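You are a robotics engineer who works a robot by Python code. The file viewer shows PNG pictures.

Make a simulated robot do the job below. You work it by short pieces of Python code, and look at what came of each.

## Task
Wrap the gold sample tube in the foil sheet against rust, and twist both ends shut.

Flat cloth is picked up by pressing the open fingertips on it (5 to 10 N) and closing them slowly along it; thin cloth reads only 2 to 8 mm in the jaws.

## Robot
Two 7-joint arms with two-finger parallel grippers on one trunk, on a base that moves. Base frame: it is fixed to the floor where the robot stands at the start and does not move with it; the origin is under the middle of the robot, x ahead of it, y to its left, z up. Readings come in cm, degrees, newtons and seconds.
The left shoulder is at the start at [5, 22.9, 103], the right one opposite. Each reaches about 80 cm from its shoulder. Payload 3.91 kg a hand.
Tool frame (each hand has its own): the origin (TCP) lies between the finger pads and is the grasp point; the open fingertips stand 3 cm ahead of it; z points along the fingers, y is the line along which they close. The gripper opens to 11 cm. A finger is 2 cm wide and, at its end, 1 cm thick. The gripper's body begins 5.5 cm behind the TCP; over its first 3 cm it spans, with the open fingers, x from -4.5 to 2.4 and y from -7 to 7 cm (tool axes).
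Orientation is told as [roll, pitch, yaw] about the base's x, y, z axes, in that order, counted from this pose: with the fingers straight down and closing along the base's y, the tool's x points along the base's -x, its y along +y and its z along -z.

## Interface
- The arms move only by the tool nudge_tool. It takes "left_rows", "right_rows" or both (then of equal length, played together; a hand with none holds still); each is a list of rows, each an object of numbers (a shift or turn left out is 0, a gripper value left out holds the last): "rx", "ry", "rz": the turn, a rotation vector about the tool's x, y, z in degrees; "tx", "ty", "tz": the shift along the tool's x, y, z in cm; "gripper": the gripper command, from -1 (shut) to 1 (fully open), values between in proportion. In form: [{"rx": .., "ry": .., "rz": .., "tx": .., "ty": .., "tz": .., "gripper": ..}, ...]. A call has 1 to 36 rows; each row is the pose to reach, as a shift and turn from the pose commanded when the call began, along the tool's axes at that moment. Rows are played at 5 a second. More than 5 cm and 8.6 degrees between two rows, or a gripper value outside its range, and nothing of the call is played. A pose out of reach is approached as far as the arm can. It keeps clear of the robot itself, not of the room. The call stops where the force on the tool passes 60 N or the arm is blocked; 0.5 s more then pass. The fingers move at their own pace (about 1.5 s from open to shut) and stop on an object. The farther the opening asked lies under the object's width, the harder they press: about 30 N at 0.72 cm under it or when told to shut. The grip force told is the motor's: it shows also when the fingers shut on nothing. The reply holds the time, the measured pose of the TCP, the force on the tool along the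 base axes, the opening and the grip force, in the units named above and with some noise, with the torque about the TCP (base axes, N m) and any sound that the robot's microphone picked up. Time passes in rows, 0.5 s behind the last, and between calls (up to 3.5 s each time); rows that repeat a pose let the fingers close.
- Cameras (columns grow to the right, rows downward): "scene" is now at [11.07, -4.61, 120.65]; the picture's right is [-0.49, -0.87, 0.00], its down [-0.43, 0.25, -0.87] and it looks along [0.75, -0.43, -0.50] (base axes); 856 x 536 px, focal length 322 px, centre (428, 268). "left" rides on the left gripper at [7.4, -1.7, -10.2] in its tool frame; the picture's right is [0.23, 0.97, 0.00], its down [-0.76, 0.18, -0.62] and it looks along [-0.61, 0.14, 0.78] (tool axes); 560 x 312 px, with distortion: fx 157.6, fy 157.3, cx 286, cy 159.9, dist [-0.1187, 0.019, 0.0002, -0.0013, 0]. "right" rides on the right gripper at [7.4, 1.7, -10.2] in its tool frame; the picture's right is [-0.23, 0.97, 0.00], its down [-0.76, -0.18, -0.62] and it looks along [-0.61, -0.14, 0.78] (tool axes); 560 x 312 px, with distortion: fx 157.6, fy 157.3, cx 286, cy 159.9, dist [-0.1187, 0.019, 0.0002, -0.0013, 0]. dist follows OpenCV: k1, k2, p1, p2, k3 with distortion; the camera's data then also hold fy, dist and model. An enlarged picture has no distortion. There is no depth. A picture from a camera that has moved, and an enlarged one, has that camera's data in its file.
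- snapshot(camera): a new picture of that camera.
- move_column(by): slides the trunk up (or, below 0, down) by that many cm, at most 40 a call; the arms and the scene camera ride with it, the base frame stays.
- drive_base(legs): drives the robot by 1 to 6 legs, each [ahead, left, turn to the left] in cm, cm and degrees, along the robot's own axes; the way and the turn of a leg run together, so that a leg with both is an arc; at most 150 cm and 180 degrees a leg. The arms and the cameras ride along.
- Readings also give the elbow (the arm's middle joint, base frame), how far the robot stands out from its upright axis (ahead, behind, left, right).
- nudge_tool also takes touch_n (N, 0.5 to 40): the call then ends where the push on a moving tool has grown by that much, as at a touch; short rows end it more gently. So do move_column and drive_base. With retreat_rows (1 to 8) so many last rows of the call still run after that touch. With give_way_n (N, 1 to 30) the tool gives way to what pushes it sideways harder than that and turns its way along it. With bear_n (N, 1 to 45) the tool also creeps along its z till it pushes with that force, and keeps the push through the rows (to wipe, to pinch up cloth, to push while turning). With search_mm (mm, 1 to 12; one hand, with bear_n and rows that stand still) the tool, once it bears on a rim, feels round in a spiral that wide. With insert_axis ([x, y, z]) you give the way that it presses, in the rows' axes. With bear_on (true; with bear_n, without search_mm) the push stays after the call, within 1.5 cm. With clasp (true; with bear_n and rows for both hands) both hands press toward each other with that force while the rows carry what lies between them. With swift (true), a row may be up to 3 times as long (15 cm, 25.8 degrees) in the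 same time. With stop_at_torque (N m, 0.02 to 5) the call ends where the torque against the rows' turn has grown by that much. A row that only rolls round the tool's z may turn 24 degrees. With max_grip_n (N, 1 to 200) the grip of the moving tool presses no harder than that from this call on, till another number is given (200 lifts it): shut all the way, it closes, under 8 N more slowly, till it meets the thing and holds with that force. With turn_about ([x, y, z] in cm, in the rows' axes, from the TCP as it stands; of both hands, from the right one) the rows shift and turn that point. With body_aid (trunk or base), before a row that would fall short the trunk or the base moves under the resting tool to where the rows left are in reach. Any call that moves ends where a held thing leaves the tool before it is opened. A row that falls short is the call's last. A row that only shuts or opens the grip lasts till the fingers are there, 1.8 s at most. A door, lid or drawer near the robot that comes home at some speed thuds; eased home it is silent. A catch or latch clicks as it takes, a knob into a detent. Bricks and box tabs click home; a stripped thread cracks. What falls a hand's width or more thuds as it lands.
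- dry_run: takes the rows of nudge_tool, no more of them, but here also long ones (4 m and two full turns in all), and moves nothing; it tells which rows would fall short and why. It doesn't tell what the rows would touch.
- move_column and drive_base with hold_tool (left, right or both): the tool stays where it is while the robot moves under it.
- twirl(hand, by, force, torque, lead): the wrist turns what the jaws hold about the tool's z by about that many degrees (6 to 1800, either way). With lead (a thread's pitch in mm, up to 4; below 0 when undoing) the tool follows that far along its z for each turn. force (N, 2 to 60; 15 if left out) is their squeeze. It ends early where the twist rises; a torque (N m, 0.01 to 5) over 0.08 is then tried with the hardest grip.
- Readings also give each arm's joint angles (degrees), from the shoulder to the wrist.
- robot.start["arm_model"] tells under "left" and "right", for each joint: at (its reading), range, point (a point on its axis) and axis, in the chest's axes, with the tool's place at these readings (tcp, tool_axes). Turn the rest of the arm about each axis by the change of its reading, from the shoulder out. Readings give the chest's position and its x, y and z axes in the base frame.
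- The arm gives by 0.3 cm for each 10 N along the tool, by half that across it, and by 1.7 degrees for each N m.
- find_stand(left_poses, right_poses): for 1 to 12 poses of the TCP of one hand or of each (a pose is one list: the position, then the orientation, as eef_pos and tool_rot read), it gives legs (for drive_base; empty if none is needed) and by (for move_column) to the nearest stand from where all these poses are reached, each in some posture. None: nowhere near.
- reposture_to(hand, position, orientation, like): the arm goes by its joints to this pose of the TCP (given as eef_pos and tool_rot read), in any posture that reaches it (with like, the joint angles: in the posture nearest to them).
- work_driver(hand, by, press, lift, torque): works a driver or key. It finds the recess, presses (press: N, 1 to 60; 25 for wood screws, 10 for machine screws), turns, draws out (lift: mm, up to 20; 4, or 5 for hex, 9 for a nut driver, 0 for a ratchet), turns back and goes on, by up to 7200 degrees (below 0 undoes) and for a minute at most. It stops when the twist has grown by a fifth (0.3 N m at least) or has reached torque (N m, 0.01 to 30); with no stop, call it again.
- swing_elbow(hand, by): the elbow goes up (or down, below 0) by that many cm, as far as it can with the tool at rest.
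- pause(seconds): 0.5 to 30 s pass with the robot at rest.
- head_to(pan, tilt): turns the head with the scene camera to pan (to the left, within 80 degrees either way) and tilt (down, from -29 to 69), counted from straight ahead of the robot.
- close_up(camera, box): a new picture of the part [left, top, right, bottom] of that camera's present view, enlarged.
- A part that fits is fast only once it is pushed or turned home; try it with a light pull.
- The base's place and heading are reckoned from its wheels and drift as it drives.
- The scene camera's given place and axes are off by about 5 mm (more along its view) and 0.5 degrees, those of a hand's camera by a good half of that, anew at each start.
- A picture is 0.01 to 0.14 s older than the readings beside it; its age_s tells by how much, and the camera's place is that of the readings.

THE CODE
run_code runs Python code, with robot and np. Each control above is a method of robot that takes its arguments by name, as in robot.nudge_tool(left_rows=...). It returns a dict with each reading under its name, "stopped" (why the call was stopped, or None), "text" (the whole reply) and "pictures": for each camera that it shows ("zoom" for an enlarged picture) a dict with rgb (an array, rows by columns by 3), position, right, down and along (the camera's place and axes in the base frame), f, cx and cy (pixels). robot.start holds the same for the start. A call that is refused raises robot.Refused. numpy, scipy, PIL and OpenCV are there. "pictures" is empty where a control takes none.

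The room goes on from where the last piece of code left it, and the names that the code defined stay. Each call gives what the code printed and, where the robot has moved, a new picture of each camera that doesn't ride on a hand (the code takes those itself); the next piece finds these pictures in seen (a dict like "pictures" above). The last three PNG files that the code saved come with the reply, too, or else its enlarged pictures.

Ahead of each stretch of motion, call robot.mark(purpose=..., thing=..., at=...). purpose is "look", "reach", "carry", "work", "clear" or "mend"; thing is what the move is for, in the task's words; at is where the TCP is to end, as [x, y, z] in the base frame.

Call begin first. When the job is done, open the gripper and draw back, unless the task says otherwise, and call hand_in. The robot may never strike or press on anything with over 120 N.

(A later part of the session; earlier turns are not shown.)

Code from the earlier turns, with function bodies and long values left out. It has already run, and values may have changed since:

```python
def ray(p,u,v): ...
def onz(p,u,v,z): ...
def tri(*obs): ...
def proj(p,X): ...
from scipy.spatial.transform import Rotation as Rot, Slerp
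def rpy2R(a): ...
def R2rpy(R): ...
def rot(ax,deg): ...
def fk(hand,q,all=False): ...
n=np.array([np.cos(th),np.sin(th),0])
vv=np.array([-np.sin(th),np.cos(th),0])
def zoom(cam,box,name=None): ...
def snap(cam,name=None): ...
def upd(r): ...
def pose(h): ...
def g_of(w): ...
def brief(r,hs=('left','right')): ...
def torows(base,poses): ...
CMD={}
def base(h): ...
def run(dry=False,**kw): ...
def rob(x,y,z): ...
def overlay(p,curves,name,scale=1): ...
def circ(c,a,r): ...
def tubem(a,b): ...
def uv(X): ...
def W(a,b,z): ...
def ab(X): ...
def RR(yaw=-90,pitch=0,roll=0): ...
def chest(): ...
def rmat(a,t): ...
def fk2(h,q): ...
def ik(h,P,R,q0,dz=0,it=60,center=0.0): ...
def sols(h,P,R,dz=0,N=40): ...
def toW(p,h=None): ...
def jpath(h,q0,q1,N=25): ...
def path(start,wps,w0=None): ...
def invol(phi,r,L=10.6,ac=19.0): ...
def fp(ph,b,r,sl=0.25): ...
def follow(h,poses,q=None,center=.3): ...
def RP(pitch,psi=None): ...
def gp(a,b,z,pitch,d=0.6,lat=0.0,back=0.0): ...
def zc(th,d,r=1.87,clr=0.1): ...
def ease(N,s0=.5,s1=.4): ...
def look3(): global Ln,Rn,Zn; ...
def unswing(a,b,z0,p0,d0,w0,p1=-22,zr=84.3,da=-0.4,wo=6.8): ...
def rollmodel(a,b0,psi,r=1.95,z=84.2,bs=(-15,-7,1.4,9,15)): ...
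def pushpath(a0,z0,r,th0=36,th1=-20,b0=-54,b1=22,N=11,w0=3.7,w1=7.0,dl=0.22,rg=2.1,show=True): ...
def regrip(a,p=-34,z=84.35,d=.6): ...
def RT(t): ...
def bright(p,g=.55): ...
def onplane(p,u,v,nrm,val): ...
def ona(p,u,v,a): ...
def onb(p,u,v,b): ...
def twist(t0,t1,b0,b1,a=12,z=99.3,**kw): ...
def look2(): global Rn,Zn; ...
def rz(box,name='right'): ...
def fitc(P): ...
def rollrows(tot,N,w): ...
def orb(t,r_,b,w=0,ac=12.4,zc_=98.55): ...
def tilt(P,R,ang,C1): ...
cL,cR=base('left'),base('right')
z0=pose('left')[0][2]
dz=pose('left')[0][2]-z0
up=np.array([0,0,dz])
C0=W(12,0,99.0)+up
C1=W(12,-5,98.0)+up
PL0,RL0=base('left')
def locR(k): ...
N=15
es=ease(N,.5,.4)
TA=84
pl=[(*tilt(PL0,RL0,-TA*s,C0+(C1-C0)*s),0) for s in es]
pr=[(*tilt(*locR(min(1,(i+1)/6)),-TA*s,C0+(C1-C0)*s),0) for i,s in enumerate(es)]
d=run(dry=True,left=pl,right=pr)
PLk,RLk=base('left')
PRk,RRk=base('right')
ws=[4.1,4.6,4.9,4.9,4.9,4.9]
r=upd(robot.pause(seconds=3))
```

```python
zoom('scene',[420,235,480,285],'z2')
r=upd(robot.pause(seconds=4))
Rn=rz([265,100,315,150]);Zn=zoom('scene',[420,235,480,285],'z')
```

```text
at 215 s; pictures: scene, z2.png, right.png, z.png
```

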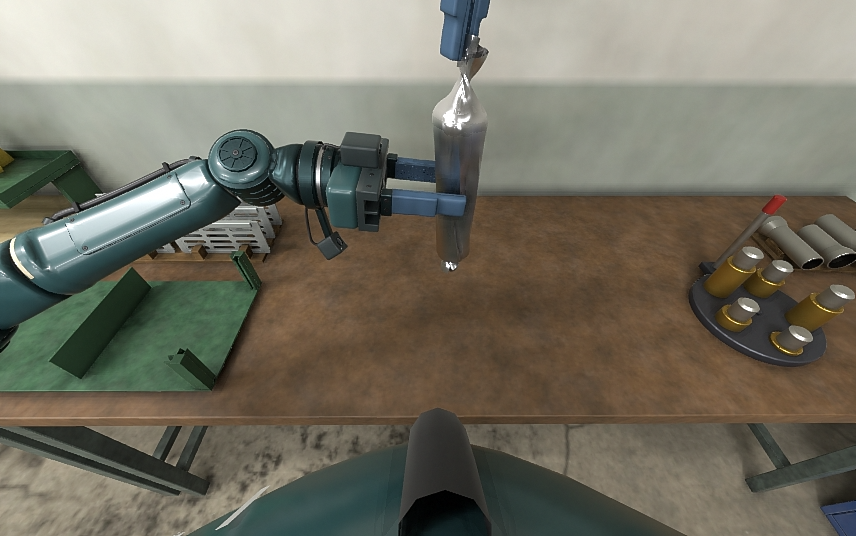

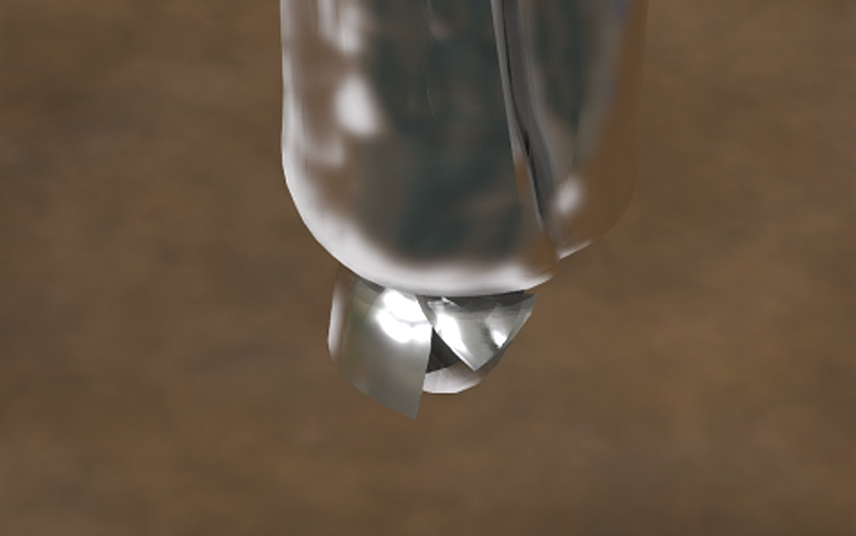

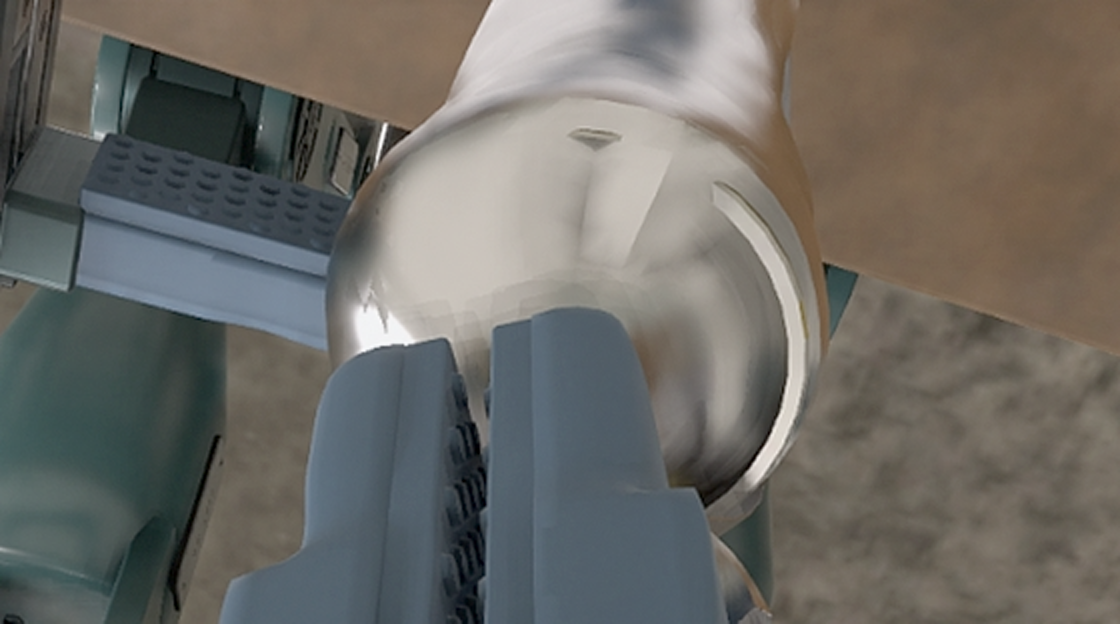

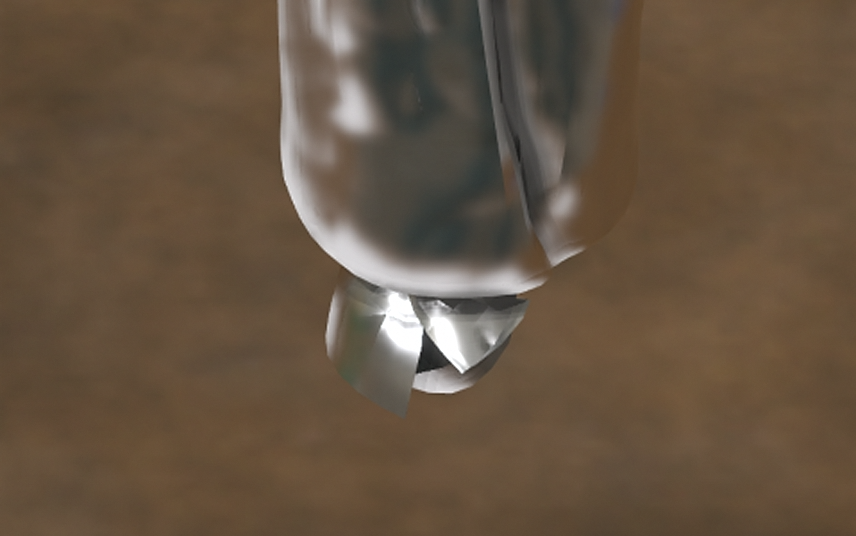

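```python
Zt=zoom('scene',[415,20,515,140],'z')
print('TCPs',ab(pose('right')[0]),ab(pose('left')[0]),'tip',ab(pose('right')[0]+3*pose('right')[1][:,2]))
for z in(120.5,121,121.5):
    P=np.array([ab(onz(Rn,u/2,v/2,z)) for u,v in[(595,135),(718,190),(775,260),(800,340),(790,420),(755,480)]])
    A_=np.c_[2*P[:,:2],np.ones(len(P))];s=np.linalg.lstsq(A_,(P[:,:2]**2).sum(1),rcond=None)[0];print(z,s[:2],round(np.sqrt(s[2]+s[:2]@s[:2]),2))
Sx=snap('scene')
print('shoulder',ona(Sx,433,115,12.3),ona(Sx,488,115,12.3),'neck',ona(Sx,466,76,12.5),'tuft',ona(Sx,487,50,12.5),ona(Sx,478,37,12.5),'tail',ona(Sx,452,252,12.3))
```

```text
TCPs [ 13.4  -5.4 128. ] [ 12.   -3.6 113.2] tip [ 13.4  -5.1 125. ]
120.5 [12.  -5.6] 2.36
121 [12.3 -5.5] 2.3
121.5 [12.5 -5.5] 2.23
shoulder [ 12.3  -3.6 121.2] [ 12.3  -8.7 121.2] neck [ 12.5  -6.4 124.4] tuft [ 12.5  -8.  126.3] [ 12.5  -7.1 127.2] tail [ 12.3  -6.3 103.7]
at 215 s; pictures: z.png
```

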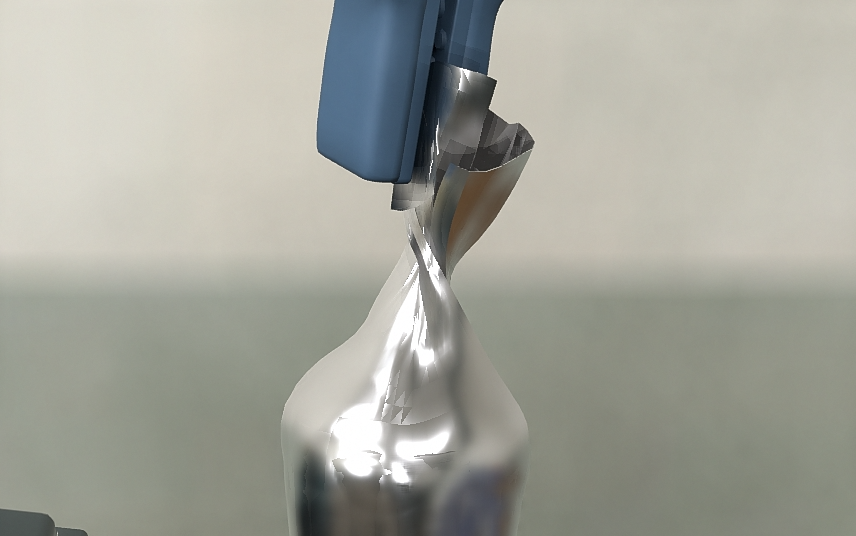

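```python
PLk,RLk=base('left');PRk,RRk=base('right')
PL1=PLk+n*0.35
r=run(left=[(PLk+n*.2,RLk,4.4),(PL1,RLk,0),(PL1,RLk,0)],max_grip_n=12)
robot.mark(purpose='work',thing='foil end at the thick end, twisted shut again',at=list(W(12.4,-5.6,127.3)))
AX=W(12.4,-5.6,0)
tip0=PRk+3*RRk[:,2]
al=Rot.align_vectors([[0,0,-1]],[RRk[:,2]])[0].as_rotvec()
def vtw(ang,dzz,k=1,rs=1.0,w=0):
    R=Rot.from_rotvec(al*k).as_matrix()@RRk;Q=rot([0,0,1],ang)
    off=(tip0-AX)*[rs,rs,1];tp=AX+Q@off+[0,0,dzz];R=Q@R
    return tp-3*R[:,2],R,w
# tool z points down, so a negative turn about it is a positive yaw
N=12
pr=[vtw(96*i/N,0,min(1,i/5),1-.1*i/N) for i in range(1,N+1)]
r=run(right=pr);print('left',r['left_ft_force'],r['left_torque'],r['left_gripper_width'],r['left_grip_force'])
Rn=rz([255,95,325,160]);Zt=zoom('scene',[415,20,515,140],'z')
```

```text
t 215.7 stopped None
left [85.12, 60.28, 113.11] [1.0, -84.1, -101.6] F [0.6, -0.5, 0.7] T [-0.01, 0.03, 0.02] w 3.74 gf 11.5 q [65.0, 44.2, -63.9, 111.2, 133.6, -34.5, -55.6] el [77.97, 106.2, 108.86]
  > left joints allow a turn about the tool's z of: [130.0, -250.0]
t 218.6 stopped None
right [84.92, 59.18, 127.96] [-0.1, 0.5, -65.0] F [-1.2, 0.9, -2.2] T [0.03, 0.06, -0.01] w 0.19 gf 11.1 q [128.7, 10.7, -91.4, 71.0, -54.5, 106.9, -60.3] el [67.06, 37.02, 137.29]
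  > right joints allow a turn about the tool's z of: [260.0, -110.0]
left [1.1, -0.4, -0.3] [0.07, 0.14, 0.02] 3.74 11.2
at 219 s; pictures: scene, right.png, z.png
```

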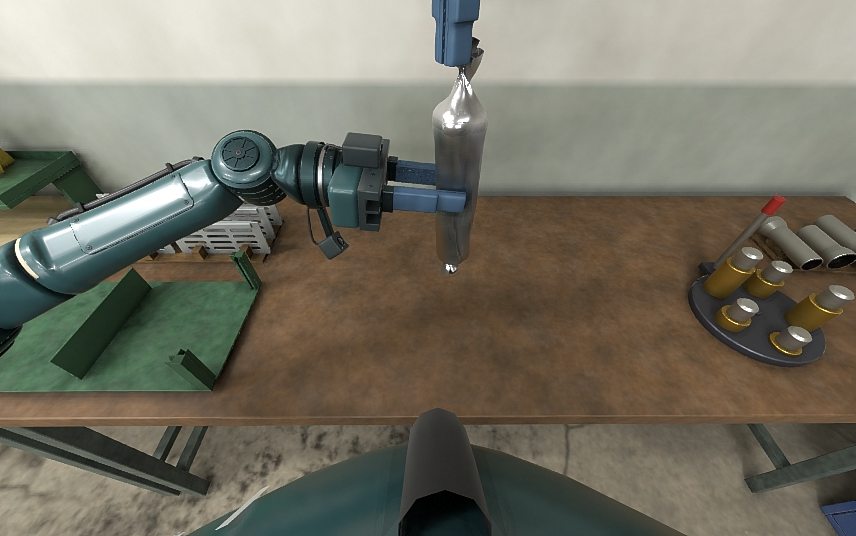

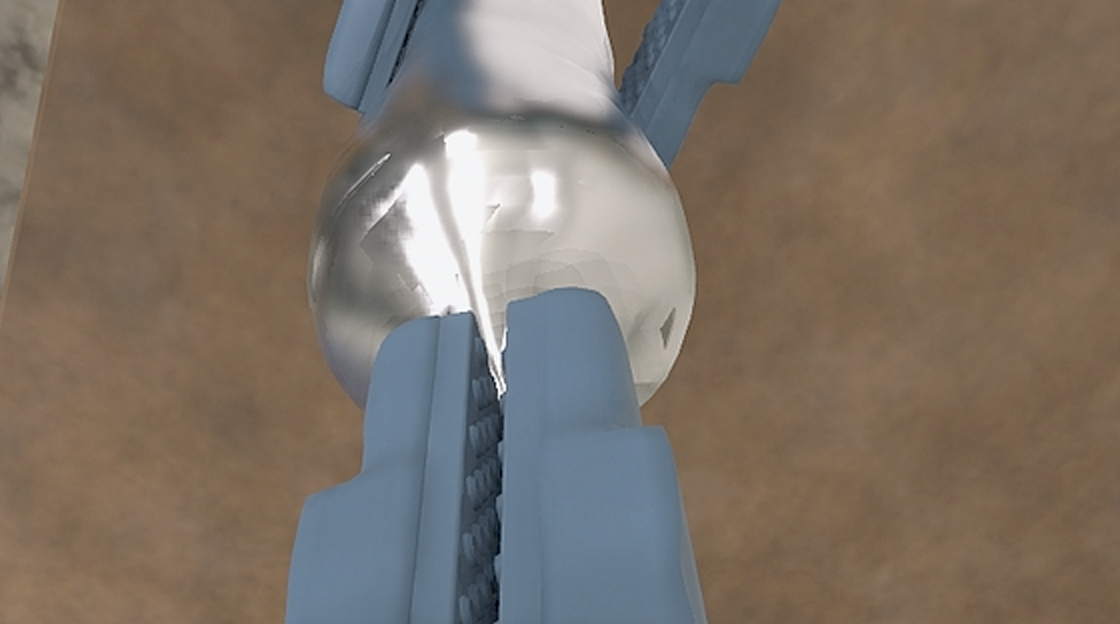

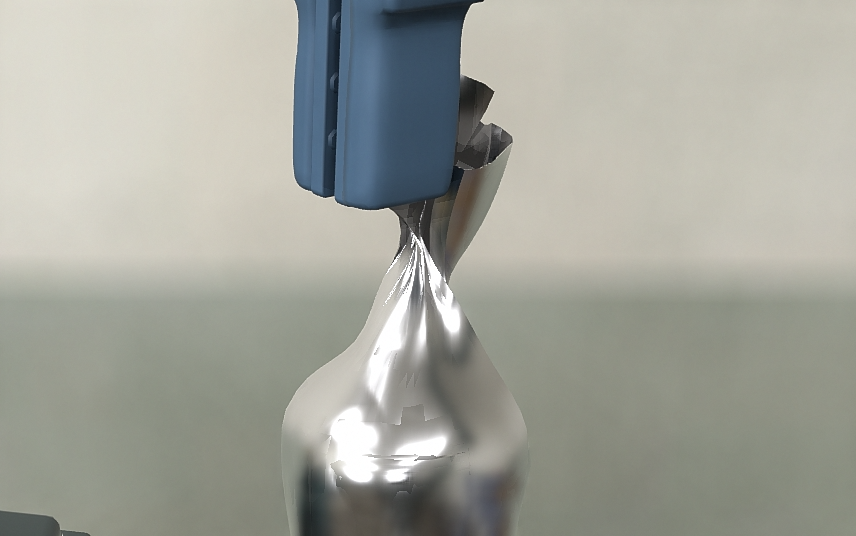

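```python
P,R=base('right');Pc=W(12.4,-5.7,128.0)
pr=[(P-[0,0,.15],R,.8),(P-[0,0,.15],R,2.2),(P*.5+Pc*.5,R,4),(Pc,R,5.8)]
r=run(right=pr)
Pk,Rk=base('right')
r=upd(robot.nudge_tool(right_rows=rollrows(170,9,5.8)));CMD['right']=(Pk,Rk@rot([0,0,1],170));brief(r)
Rn=rz([250,85,325,155]);Zt=zoom('scene',[415,20,515,140],'z')
```

```text
t 219.9 stopped None
right [84.94, 58.46, 128.35] [-0.1, 0.6, -65.1] F [-0.3, -0.4, -0.3] T [0.02, 0.04, -0.01] w 5.78 gf 0.3 q [130.3, 11.2, -93.7, 70.2, -52.9, 106.7, -62.3] el [66.43, 36.95, 137.67]
  > right joints allow a turn about the tool's z of: [260.0, -110.0]
t 222.3 stopped None
left [85.05, 60.31, 113.19] [0.2, -83.9, -101.0] F [0.6, -0.7, -0.5] T [0.11, -0.02, -0.02] w 3.74 gf 11.2 q [65.2, 44.1, -64.1, 111.2, 133.4, -34.6, -55.3] el [77.47, 105.94, 108.53]
right [84.9, 58.46, 128.14] [0.2, -0.1, 124.8] F [0.8, -0.4, 0.5] T [-0.01, 0.02, 0.01] w 5.78 gf 0.1 q [148.7, 4.8, -125.0, 70.5, -27.8, 93.6, 92.4] el [60.95, 41.01, 143.72]
  > right joints allow a turn about the tool's z of: [90.0, -280.0]
at 222 s; pictures: scene, right.png, z.png
```

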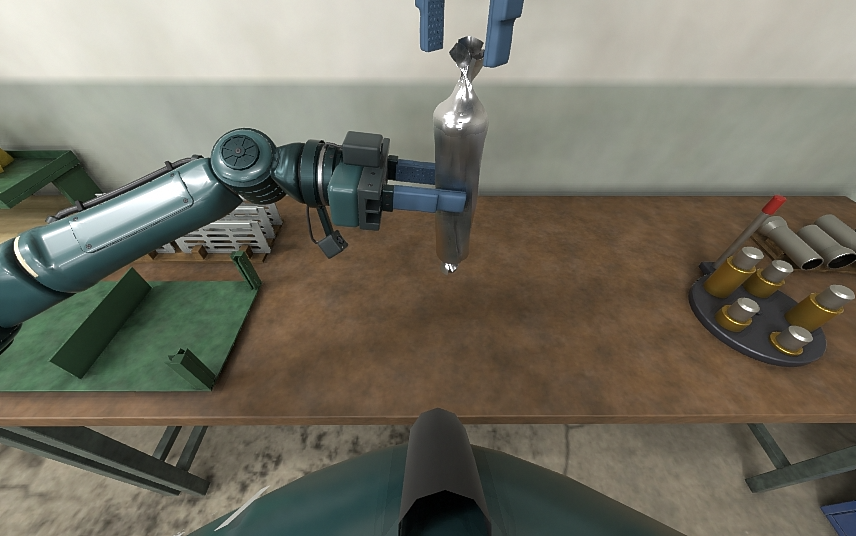

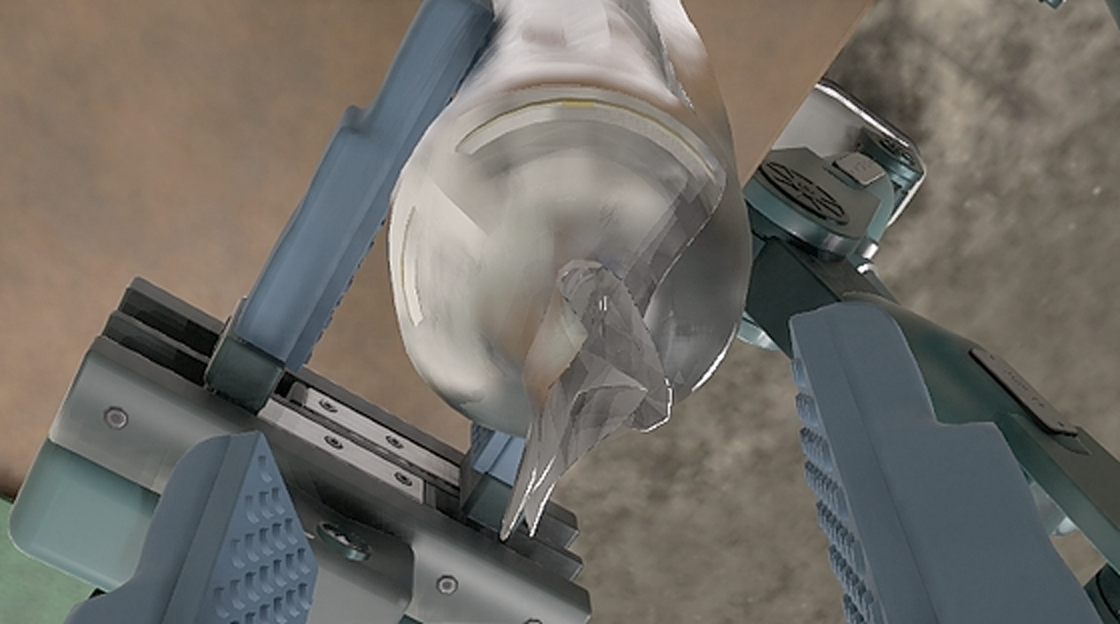

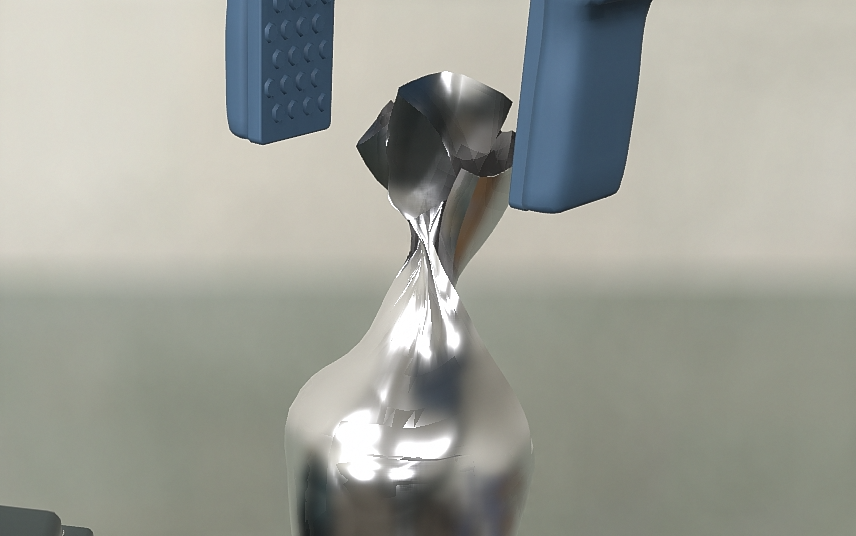

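```python
for nm,a,b in [('freetip',(515,131),(287,131)),('freetip2',(515,135),(305,134)),('freeside',(480,176),(333,210)),('top',(447,71),(253,269)),('top2',(512,102),(320,196)),('left',(357,147),(268,195))]:
    x,e=tri((Zt,*a),(Rn,*b));print(nm,a,b,ab(x),e)
P,R=pose('right');print(ab(P),'x dir',R[:,0]@n,R[:,0]@vv)
for z in(125.5,126,126.5,127):print(z,[ab(onz(Rn,*q,z))[:2] for q in[(287,131),(333,210),(253,269),(268,195)]])
```

```text
freetip (515, 131) (287, 131) [ 13.7  -7.9 126.1] [0.06, 0.06]
freetip2 (515, 135) (305, 134) [ 13.4  -7.9 126.1] [0.02, 0.02]
freeside (480, 176) (333, 210) [ 11.9  -7.  125.8] [0.15, 0.15]
top (447, 71) (253, 269) [ 13.   -6.1 127.4] [0.45, 0.45]
top2 (512, 102) (320, 196) [ 12.6  -7.5 126.8] [0.17, 0.17]
left (357, 147) (268, 195) [ 13.2  -5.5 125.7] [0.7, 0.7]
[ 12.4  -5.5 128.1] x dir 0.7144715914289589 -0.6996622748654285
125.5 [array([13.5, -7.6]), array([11.7, -6.7]), array([12.4, -4.5]), array([13.1, -6.2])]
126 [array([13.6, -7.7]), array([11.9, -6.9]), array([12.6, -4.8]), array([13.2, -6.4])]
126.5 [array([13.8, -7.9]), array([12.1, -7.1]), array([12.7, -5. ]), array([13.4, -6.6])]
127 [array([13.9, -8.1]), array([12.3, -7.3]), array([12.9, -5.3]), array([13.5, -6.9])]
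at 222 s; pictures: none, as the robot has not moved
```

```python
robot.mark(purpose='mend',thing='slack part of the foil end',at=list(W(13.1,-7.0,128.4)))
_,Rk=base('right');Pg=W(13.1,-7.0,127.6)
pr=[(W(12.8,-6.4,127.9),Rk,5.0),(Pg,Rk,4.0),(Pg,Rk,2.6),(Pg,Rk,1.3),(Pg,Rk,0),(Pg,Rk,0)]
r=run(right=pr,max_grip_n=200)
pr=[(W(13.1-.25*k,-7.0+.35*k,127.6+1.3*k),Rk,0) for k in np.arange(1,9)/8]
r=run(right=pr,touch_n=5);print('left',r['left_ft_force'],r['left_torque'],r['left_gripper_width'],r['left_grip_force'],ab(pose('right')[0]))
Rn=rz([250,85,325,155]);Zt=zoom('scene',[415,20,515,140],'z')
```

```text
t 229.3 stopped None
right [85.43, 56.82, 127.66] [0.1, -0.2, 124.7] F [-0.2, 0.4, -1.0] T [0.04, 0.01, 0.0] w 0.21 gf 30.1 q [148.2, 6.8, -125.7, 71.7, -29.0, 93.1, 91.3] el [60.71, 40.0, 143.44]
  > right joints allow a turn about the tool's z of: [90.0, -280.0]
t 230.8 stopped stopped in row 5 (right hand): the force on the tool changed by as much as was asked; the commanded pose now lies on the row's line, as far along as the tool got
right [85.42, 57.05, 128.09] [0.1, -0.2, 124.7] F [0.6, 0.1, -1.8] T [-0.04, 0.0, 0.01] w 0.21 gf 30.0 q [148.2, 6.4, -125.4, 70.9, -28.8, 93.6, 91.4] el [60.81, 40.35, 143.7]
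  > right joints allow a turn about the tool's z of: [90.0, -280.0]
  > stopped in row 5 (right hand): the force on the tool changed by as much as was asked; the commanded pose now lies on the row's line, as far along as the tool got
left [-0.8, 0.3, -0.9] [0.01, -0.07, -0.01] 3.74 11.4 [ 13.2  -6.8 128.1]
at 231 s; pictures: scene, right.png, z.png
```

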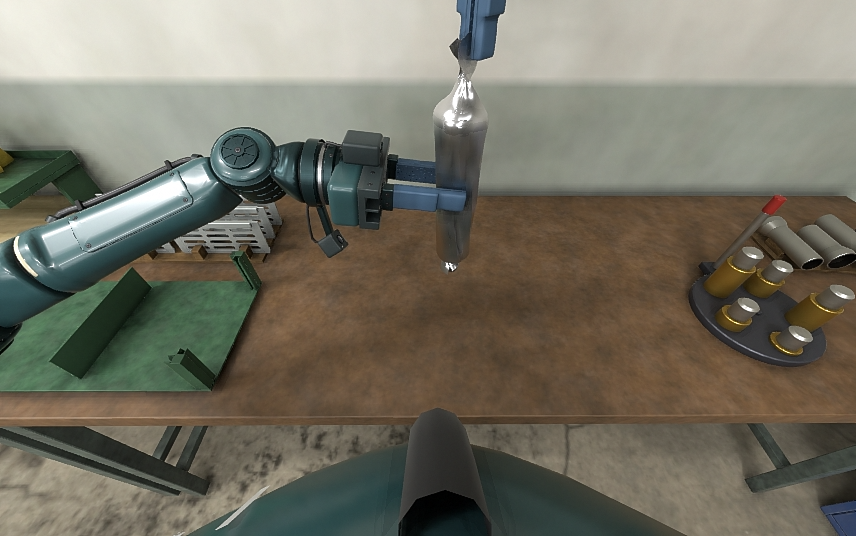

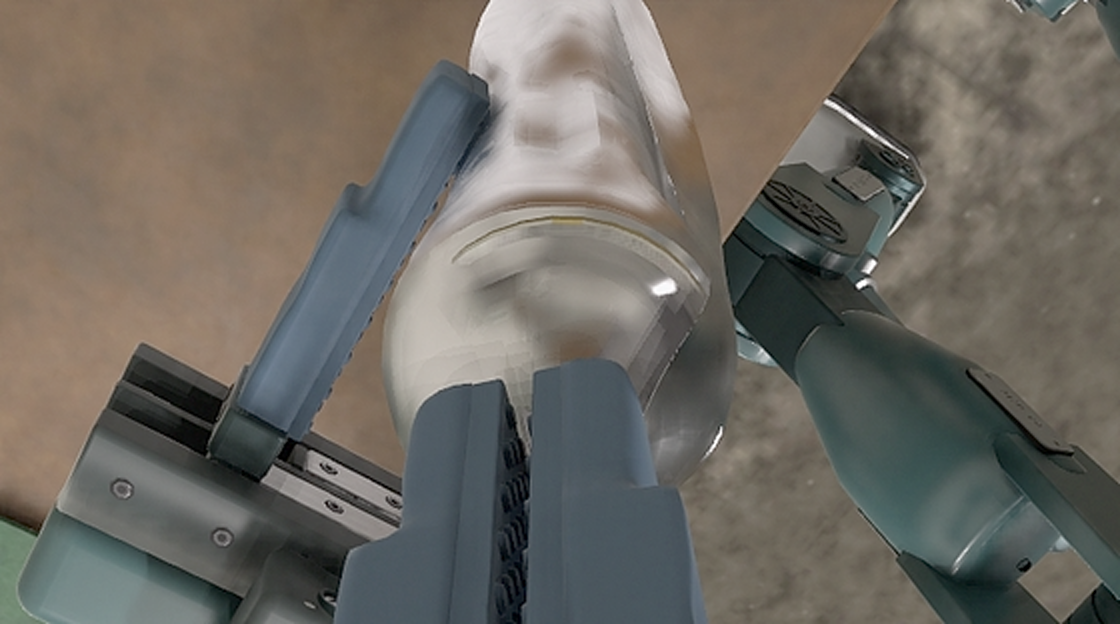

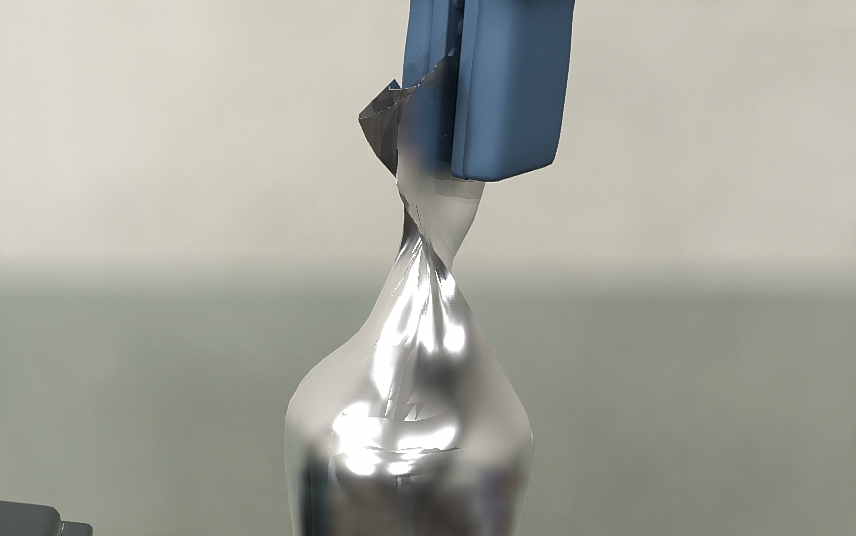

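```python
P,R=pose('right');PLk,RLk=base('left');p=ab(P)
ks=[.35,.7,1,1,1,1,1,1,1,1,1,1]
pr=[(W(p[0]+(12.75-p[0])*k,p[1]+(-6.1-p[1])*k,p[2]+.5*k),R,0) for k in ks]
pl=[(PLk,RLk,w) for w in [0,0,4.2,4.5]+[4.5]*8]
r=run(right=pr,left=pl)
Rn=rz([250,85,325,155]);Zt=zoom('scene',[380,30,540,300],'z')
```

```text
t 233.2 stopped None
left [85.04, 60.27, 113.42] [3.8, -84.1, -104.7] F [0.1, -0.2, 0.5] T [-0.02, 0.01, 0.0] w 4.53 gf 0.1 q [65.0, 44.0, -63.8, 111.1, 133.5, -34.7, -55.8] el [77.87, 106.06, 108.53]
right [85.14, 57.75, 128.58] [0.2, -0.2, 124.7] F [0.2, -0.6, -2.8] T [-0.01, 0.02, 0.01] w 0.21 gf 29.9 q [148.6, 5.6, -124.8, 70.2, -28.3, 94.4, 92.1] el [60.72, 40.54, 143.42]
  > left joints allow a turn about the tool's z of: [130.0, -250.0]
  > right joints allow a turn about the tool's z of: [90.0, -280.0]
at 233 s; pictures: scene, right.png, z.png
```

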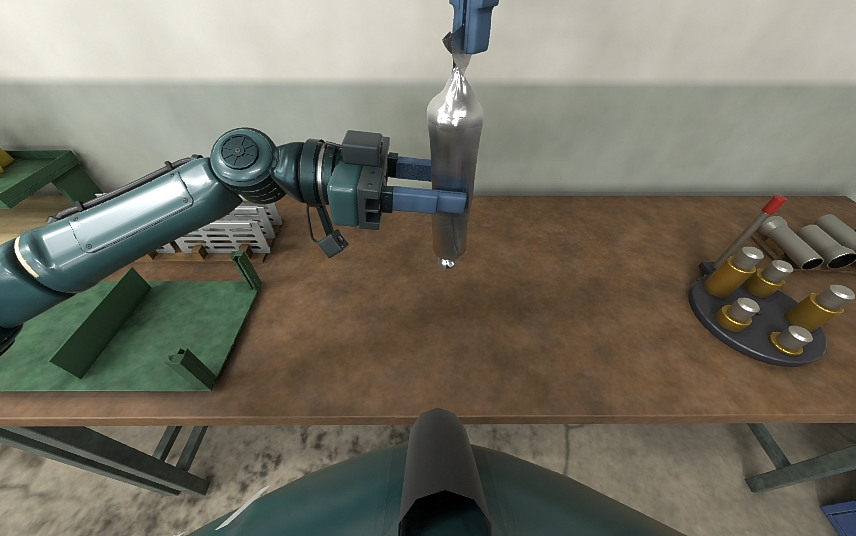

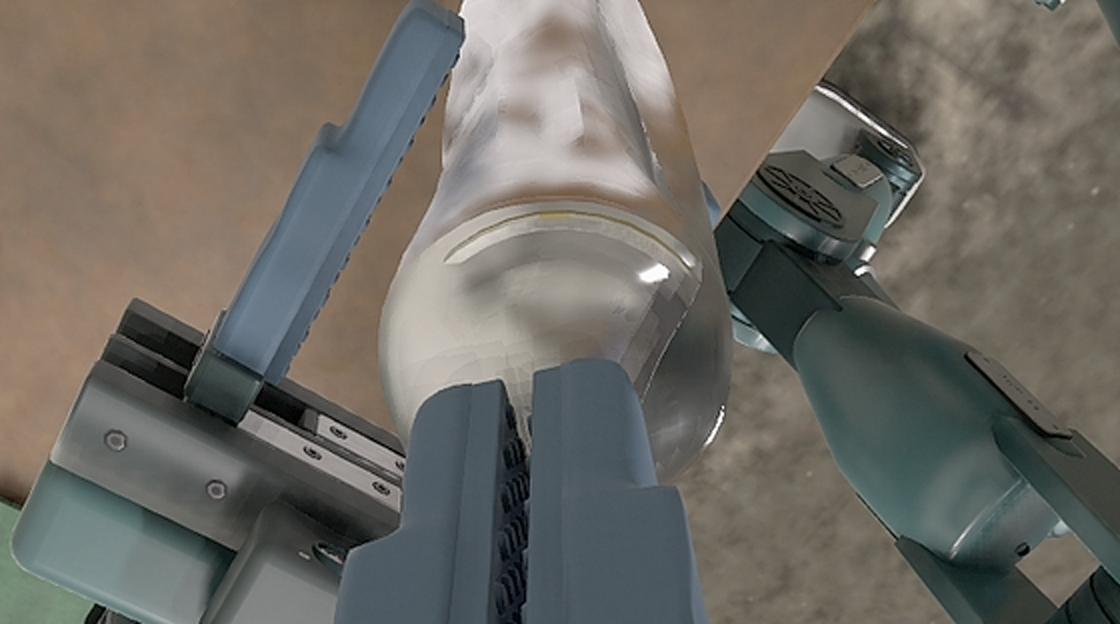

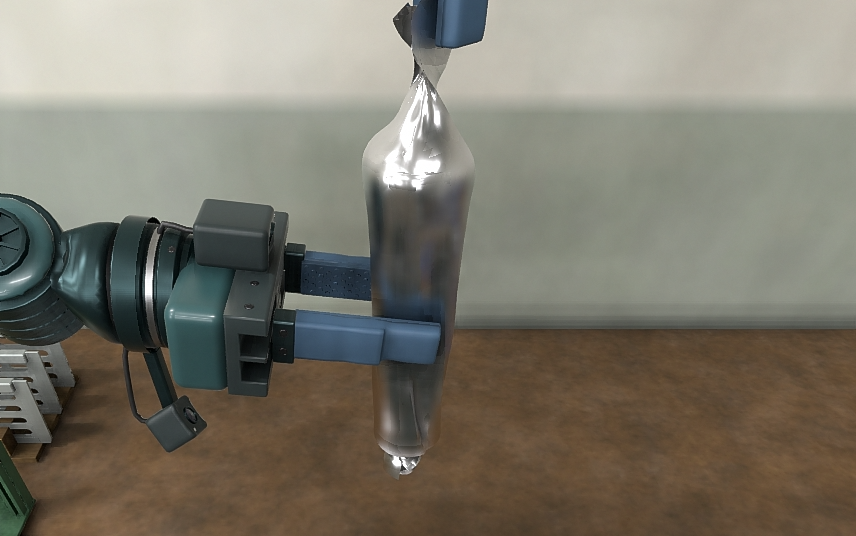

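```python
PLk,RLk=base('left')
r=run(left=[(PLk,RLk,4.0),(PLk,RLk,0),(PLk,RLk,0)],max_grip_n=18)
robot.mark(purpose='work',thing='foil end at the thick end, twisted shut again',at=list(W(12.5,-5.5,127)))
P,R=base('right');Pc=W(12.55,-5.55,128.2)
pr=[(P-[0,0,.2],R,1.0),(P-[0,0,.25],R,2.6)]+[(P+(Pc-P)*min(1,i/4),R@rot([0,0,1],8.2*i),min(5.2,2.6+1.3*i)) for i in range(1,10)]
d=run(dry=True,right=pr)
r=run(right=pr)
Rn=rz([250,85,325,155]);Zt=zoom('scene',[415,15,515,135],'z')
```

```text
t 234.4 stopped None
left [85.13, 60.26, 113.2] [2.9, -84.1, -103.8] F [-0.9, -0.1, 0.6] T [-0.02, -0.07, 0.01] w 3.73 gf 17.6 q [64.9, 44.0, -63.7, 111.2, 133.4, -34.7, -55.7] el [77.69, 105.78, 108.45]
  > left joints allow a turn about the tool's z of: [130.0, -250.0]
every row is in reach
t 237.2 stopped None
right [85.02, 58.32, 128.19] [0.1, -0.1, 50.8] F [-0.3, -0.1, 1.1] T [0.01, 0.0, -0.04] w 5.16 gf 0.1 q [152.0, 2.5, -131.0, 70.8, -22.2, 91.5, 162.7] el [59.58, 42.37, 144.49]
  > right joints allow a turn about the tool's z of: [20.0, -360.0]
at 237 s; pictures: scene, right.png, z.png
```

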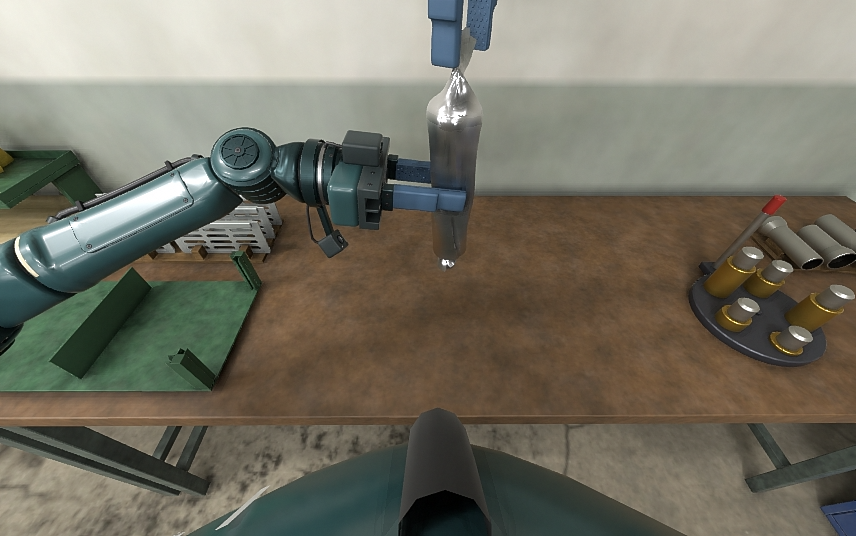

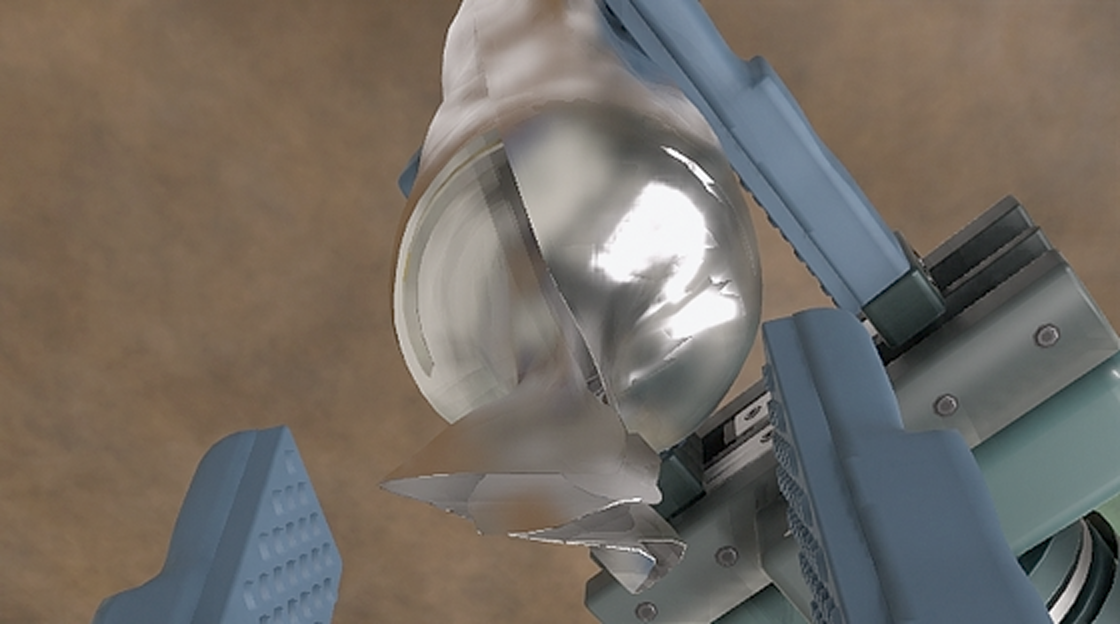

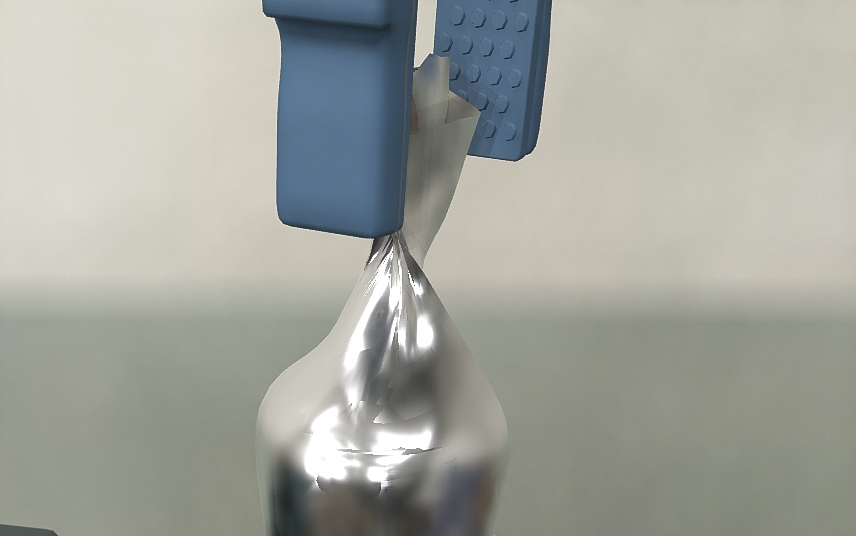

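```python
x,e=tri((Zt,399,248),(Rn,296,197));print('neck',ab(x),e, ab(onz(Rn,296,197,124.3)),ab(onz(Rn,288,143,121.5)))
P,Rt0=base('right')
ca,cb=12.5,-5.35
pr=[(W(ca,cb,128.15),Rt0,w) for w in(4,2.8,1.7,.8,0,0)]
r=run(right=pr,max_grip_n=200)
def vt(a0,a1,z0,z1,**kw):
    N=int(np.ceil(abs(a1-a0)/8.5))
    pr=[(W(ca,cb,z0+(z1-z0)*i/N),Rt0@rot([0,0,1],-(a0+(a1-a0)*i/N)),0) for i in range(1,N+1)]
    r=run(right=pr,**kw);print('left',r['left_ft_force'],r['left_torque'],r['left_gripper_width'],r['left_grip_force'],ab(pose('right')[0]))
vt(0,102,128.15,128.1)
Rn=rz([250,85,325,155]);Zt=zoom('scene',[415,15,515,135],'z')
```

```text
neck [ 11.7  -5.7 125. ] [0.02, 0.02] [ 11.9  -5.4 124.3] [ 11.9  -5.6 121.5]
t 239.2 stopped None
right [85.1, 58.61, 128.3] [0.2, -0.1, 51.3] F [-0.5, 0.2, 0.1] T [-0.03, 0.01, 0.0] w 0.2 gf 29.2 q [151.8, 2.3, -130.8, 70.5, -22.2, 91.6, 162.5] el [59.75, 42.45, 144.35]
  > right joints allow a turn about the tool's z of: [20.0, -360.0]
t 242.1 stopped None
right [85.03, 58.52, 128.04] [0.1, -0.2, 153.3] F [-0.7, 0.7, -0.2] T [0.0, 0.04, -0.06] w 0.21 gf 29.4 q [139.3, 9.6, -108.5, 70.8, -41.7, 99.6, 73.1] el [63.9, 38.0, 140.66]
  > right joints allow a turn about the tool's z of: [120.0, -250.0]
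left [0.7, -0.1, -0.6] [0.07, 0.08, 0.03] 3.74 16.8 [ 12.6  -5.4 128. ]
at 242 s; pictures: scene, right.png, z.png
```

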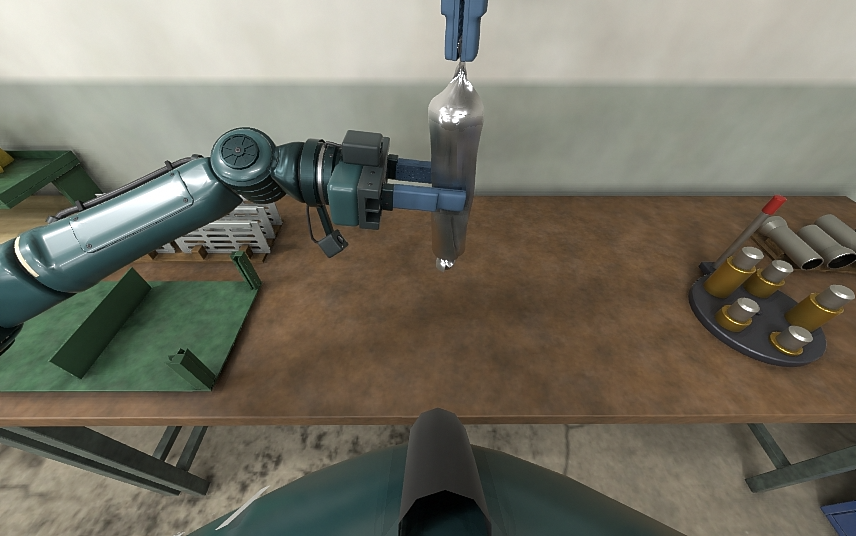

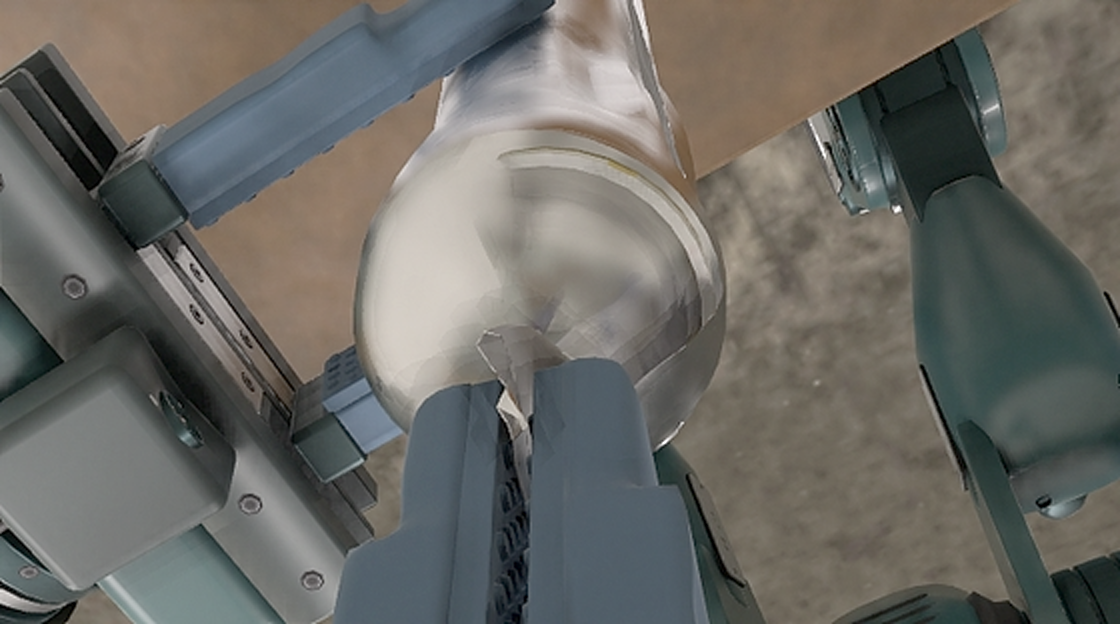

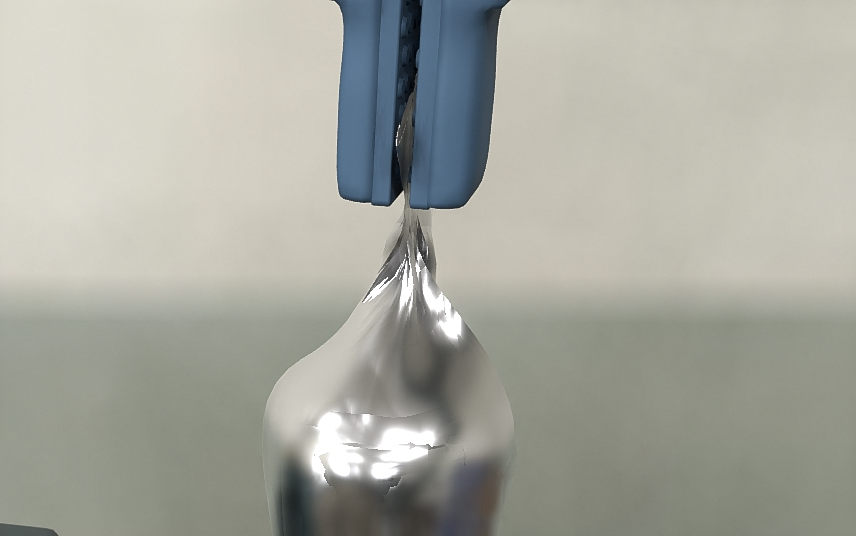

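```python
ca=12.25
vt(102,221,128.1,127.95)
Rn=rz([250,85,325,155]);Zt=zoom('scene',[415,15,515,135],'z')
```

```text
t 245.3 stopped None
right [84.82, 58.42, 127.85] [-0.1, 0.2, -88.0] F [0.7, 0.0, 0.7] T [-0.02, -0.03, -0.02] w 0.21 gf 29.6 q [130.7, 11.7, -94.6, 72.0, -52.5, 105.4, -38.8] el [66.22, 36.88, 137.83]
  > right joints allow a turn about the tool's z of: [240.0, -140.0]
left [0.0, -0.1, 0.2] [0.03, -0.04, 0.04] 3.74 17.7 [ 12.4  -5.5 127.8]
at 245 s; pictures: scene, right.png, z.png
```

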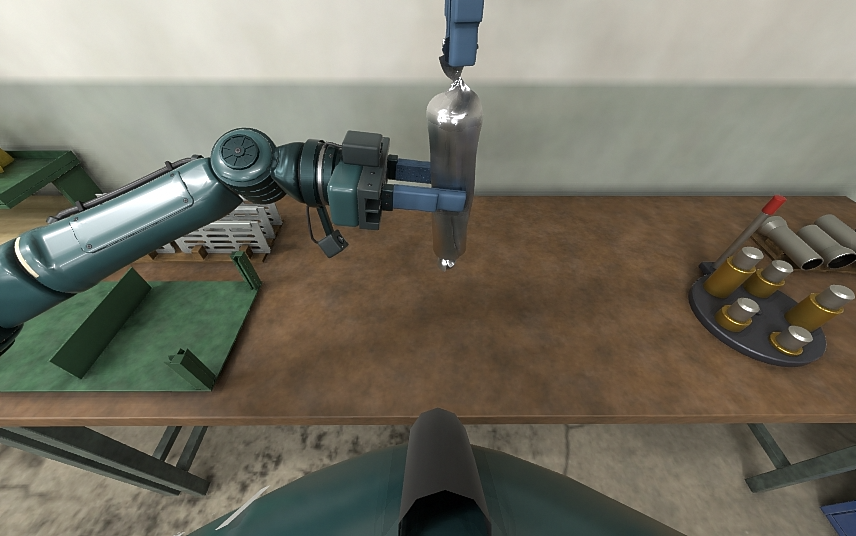

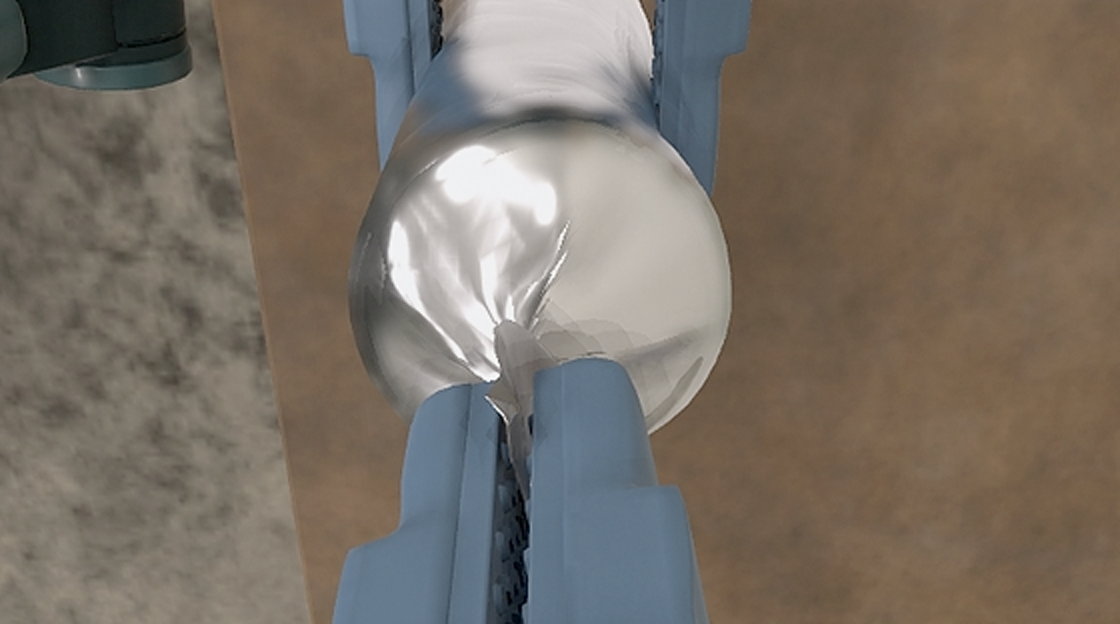

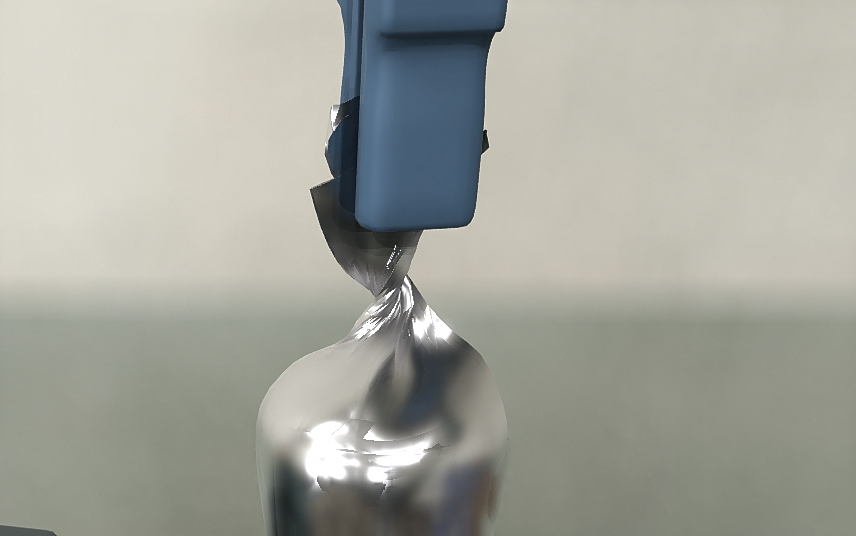

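```python
vt(221,340,127.95,127.85)
Rn=rz([250,85,325,155]);Zt=zoom('scene',[415,15,515,135],'z')
```

```text
t 249.3 stopped None
right [84.86, 58.64, 127.77] [0.1, 0.2, 31.0] F [0.6, 0.8, 0.2] T [0.03, 0.01, -0.02] w 0.21 gf 29.2 q [127.3, 11.5, -89.2, 71.5, -56.4, 108.3, -155.9] el [67.4, 36.34, 136.14]
  > right joints allow a turn about the tool's z of: [360.0, -20.0]
left [0.0, 0.2, 2.4] [-0.03, -0.02, 0.0] 3.74 17.4 [ 12.4  -5.3 127.8]
at 249 s; pictures: scene, right.png, z.png
```

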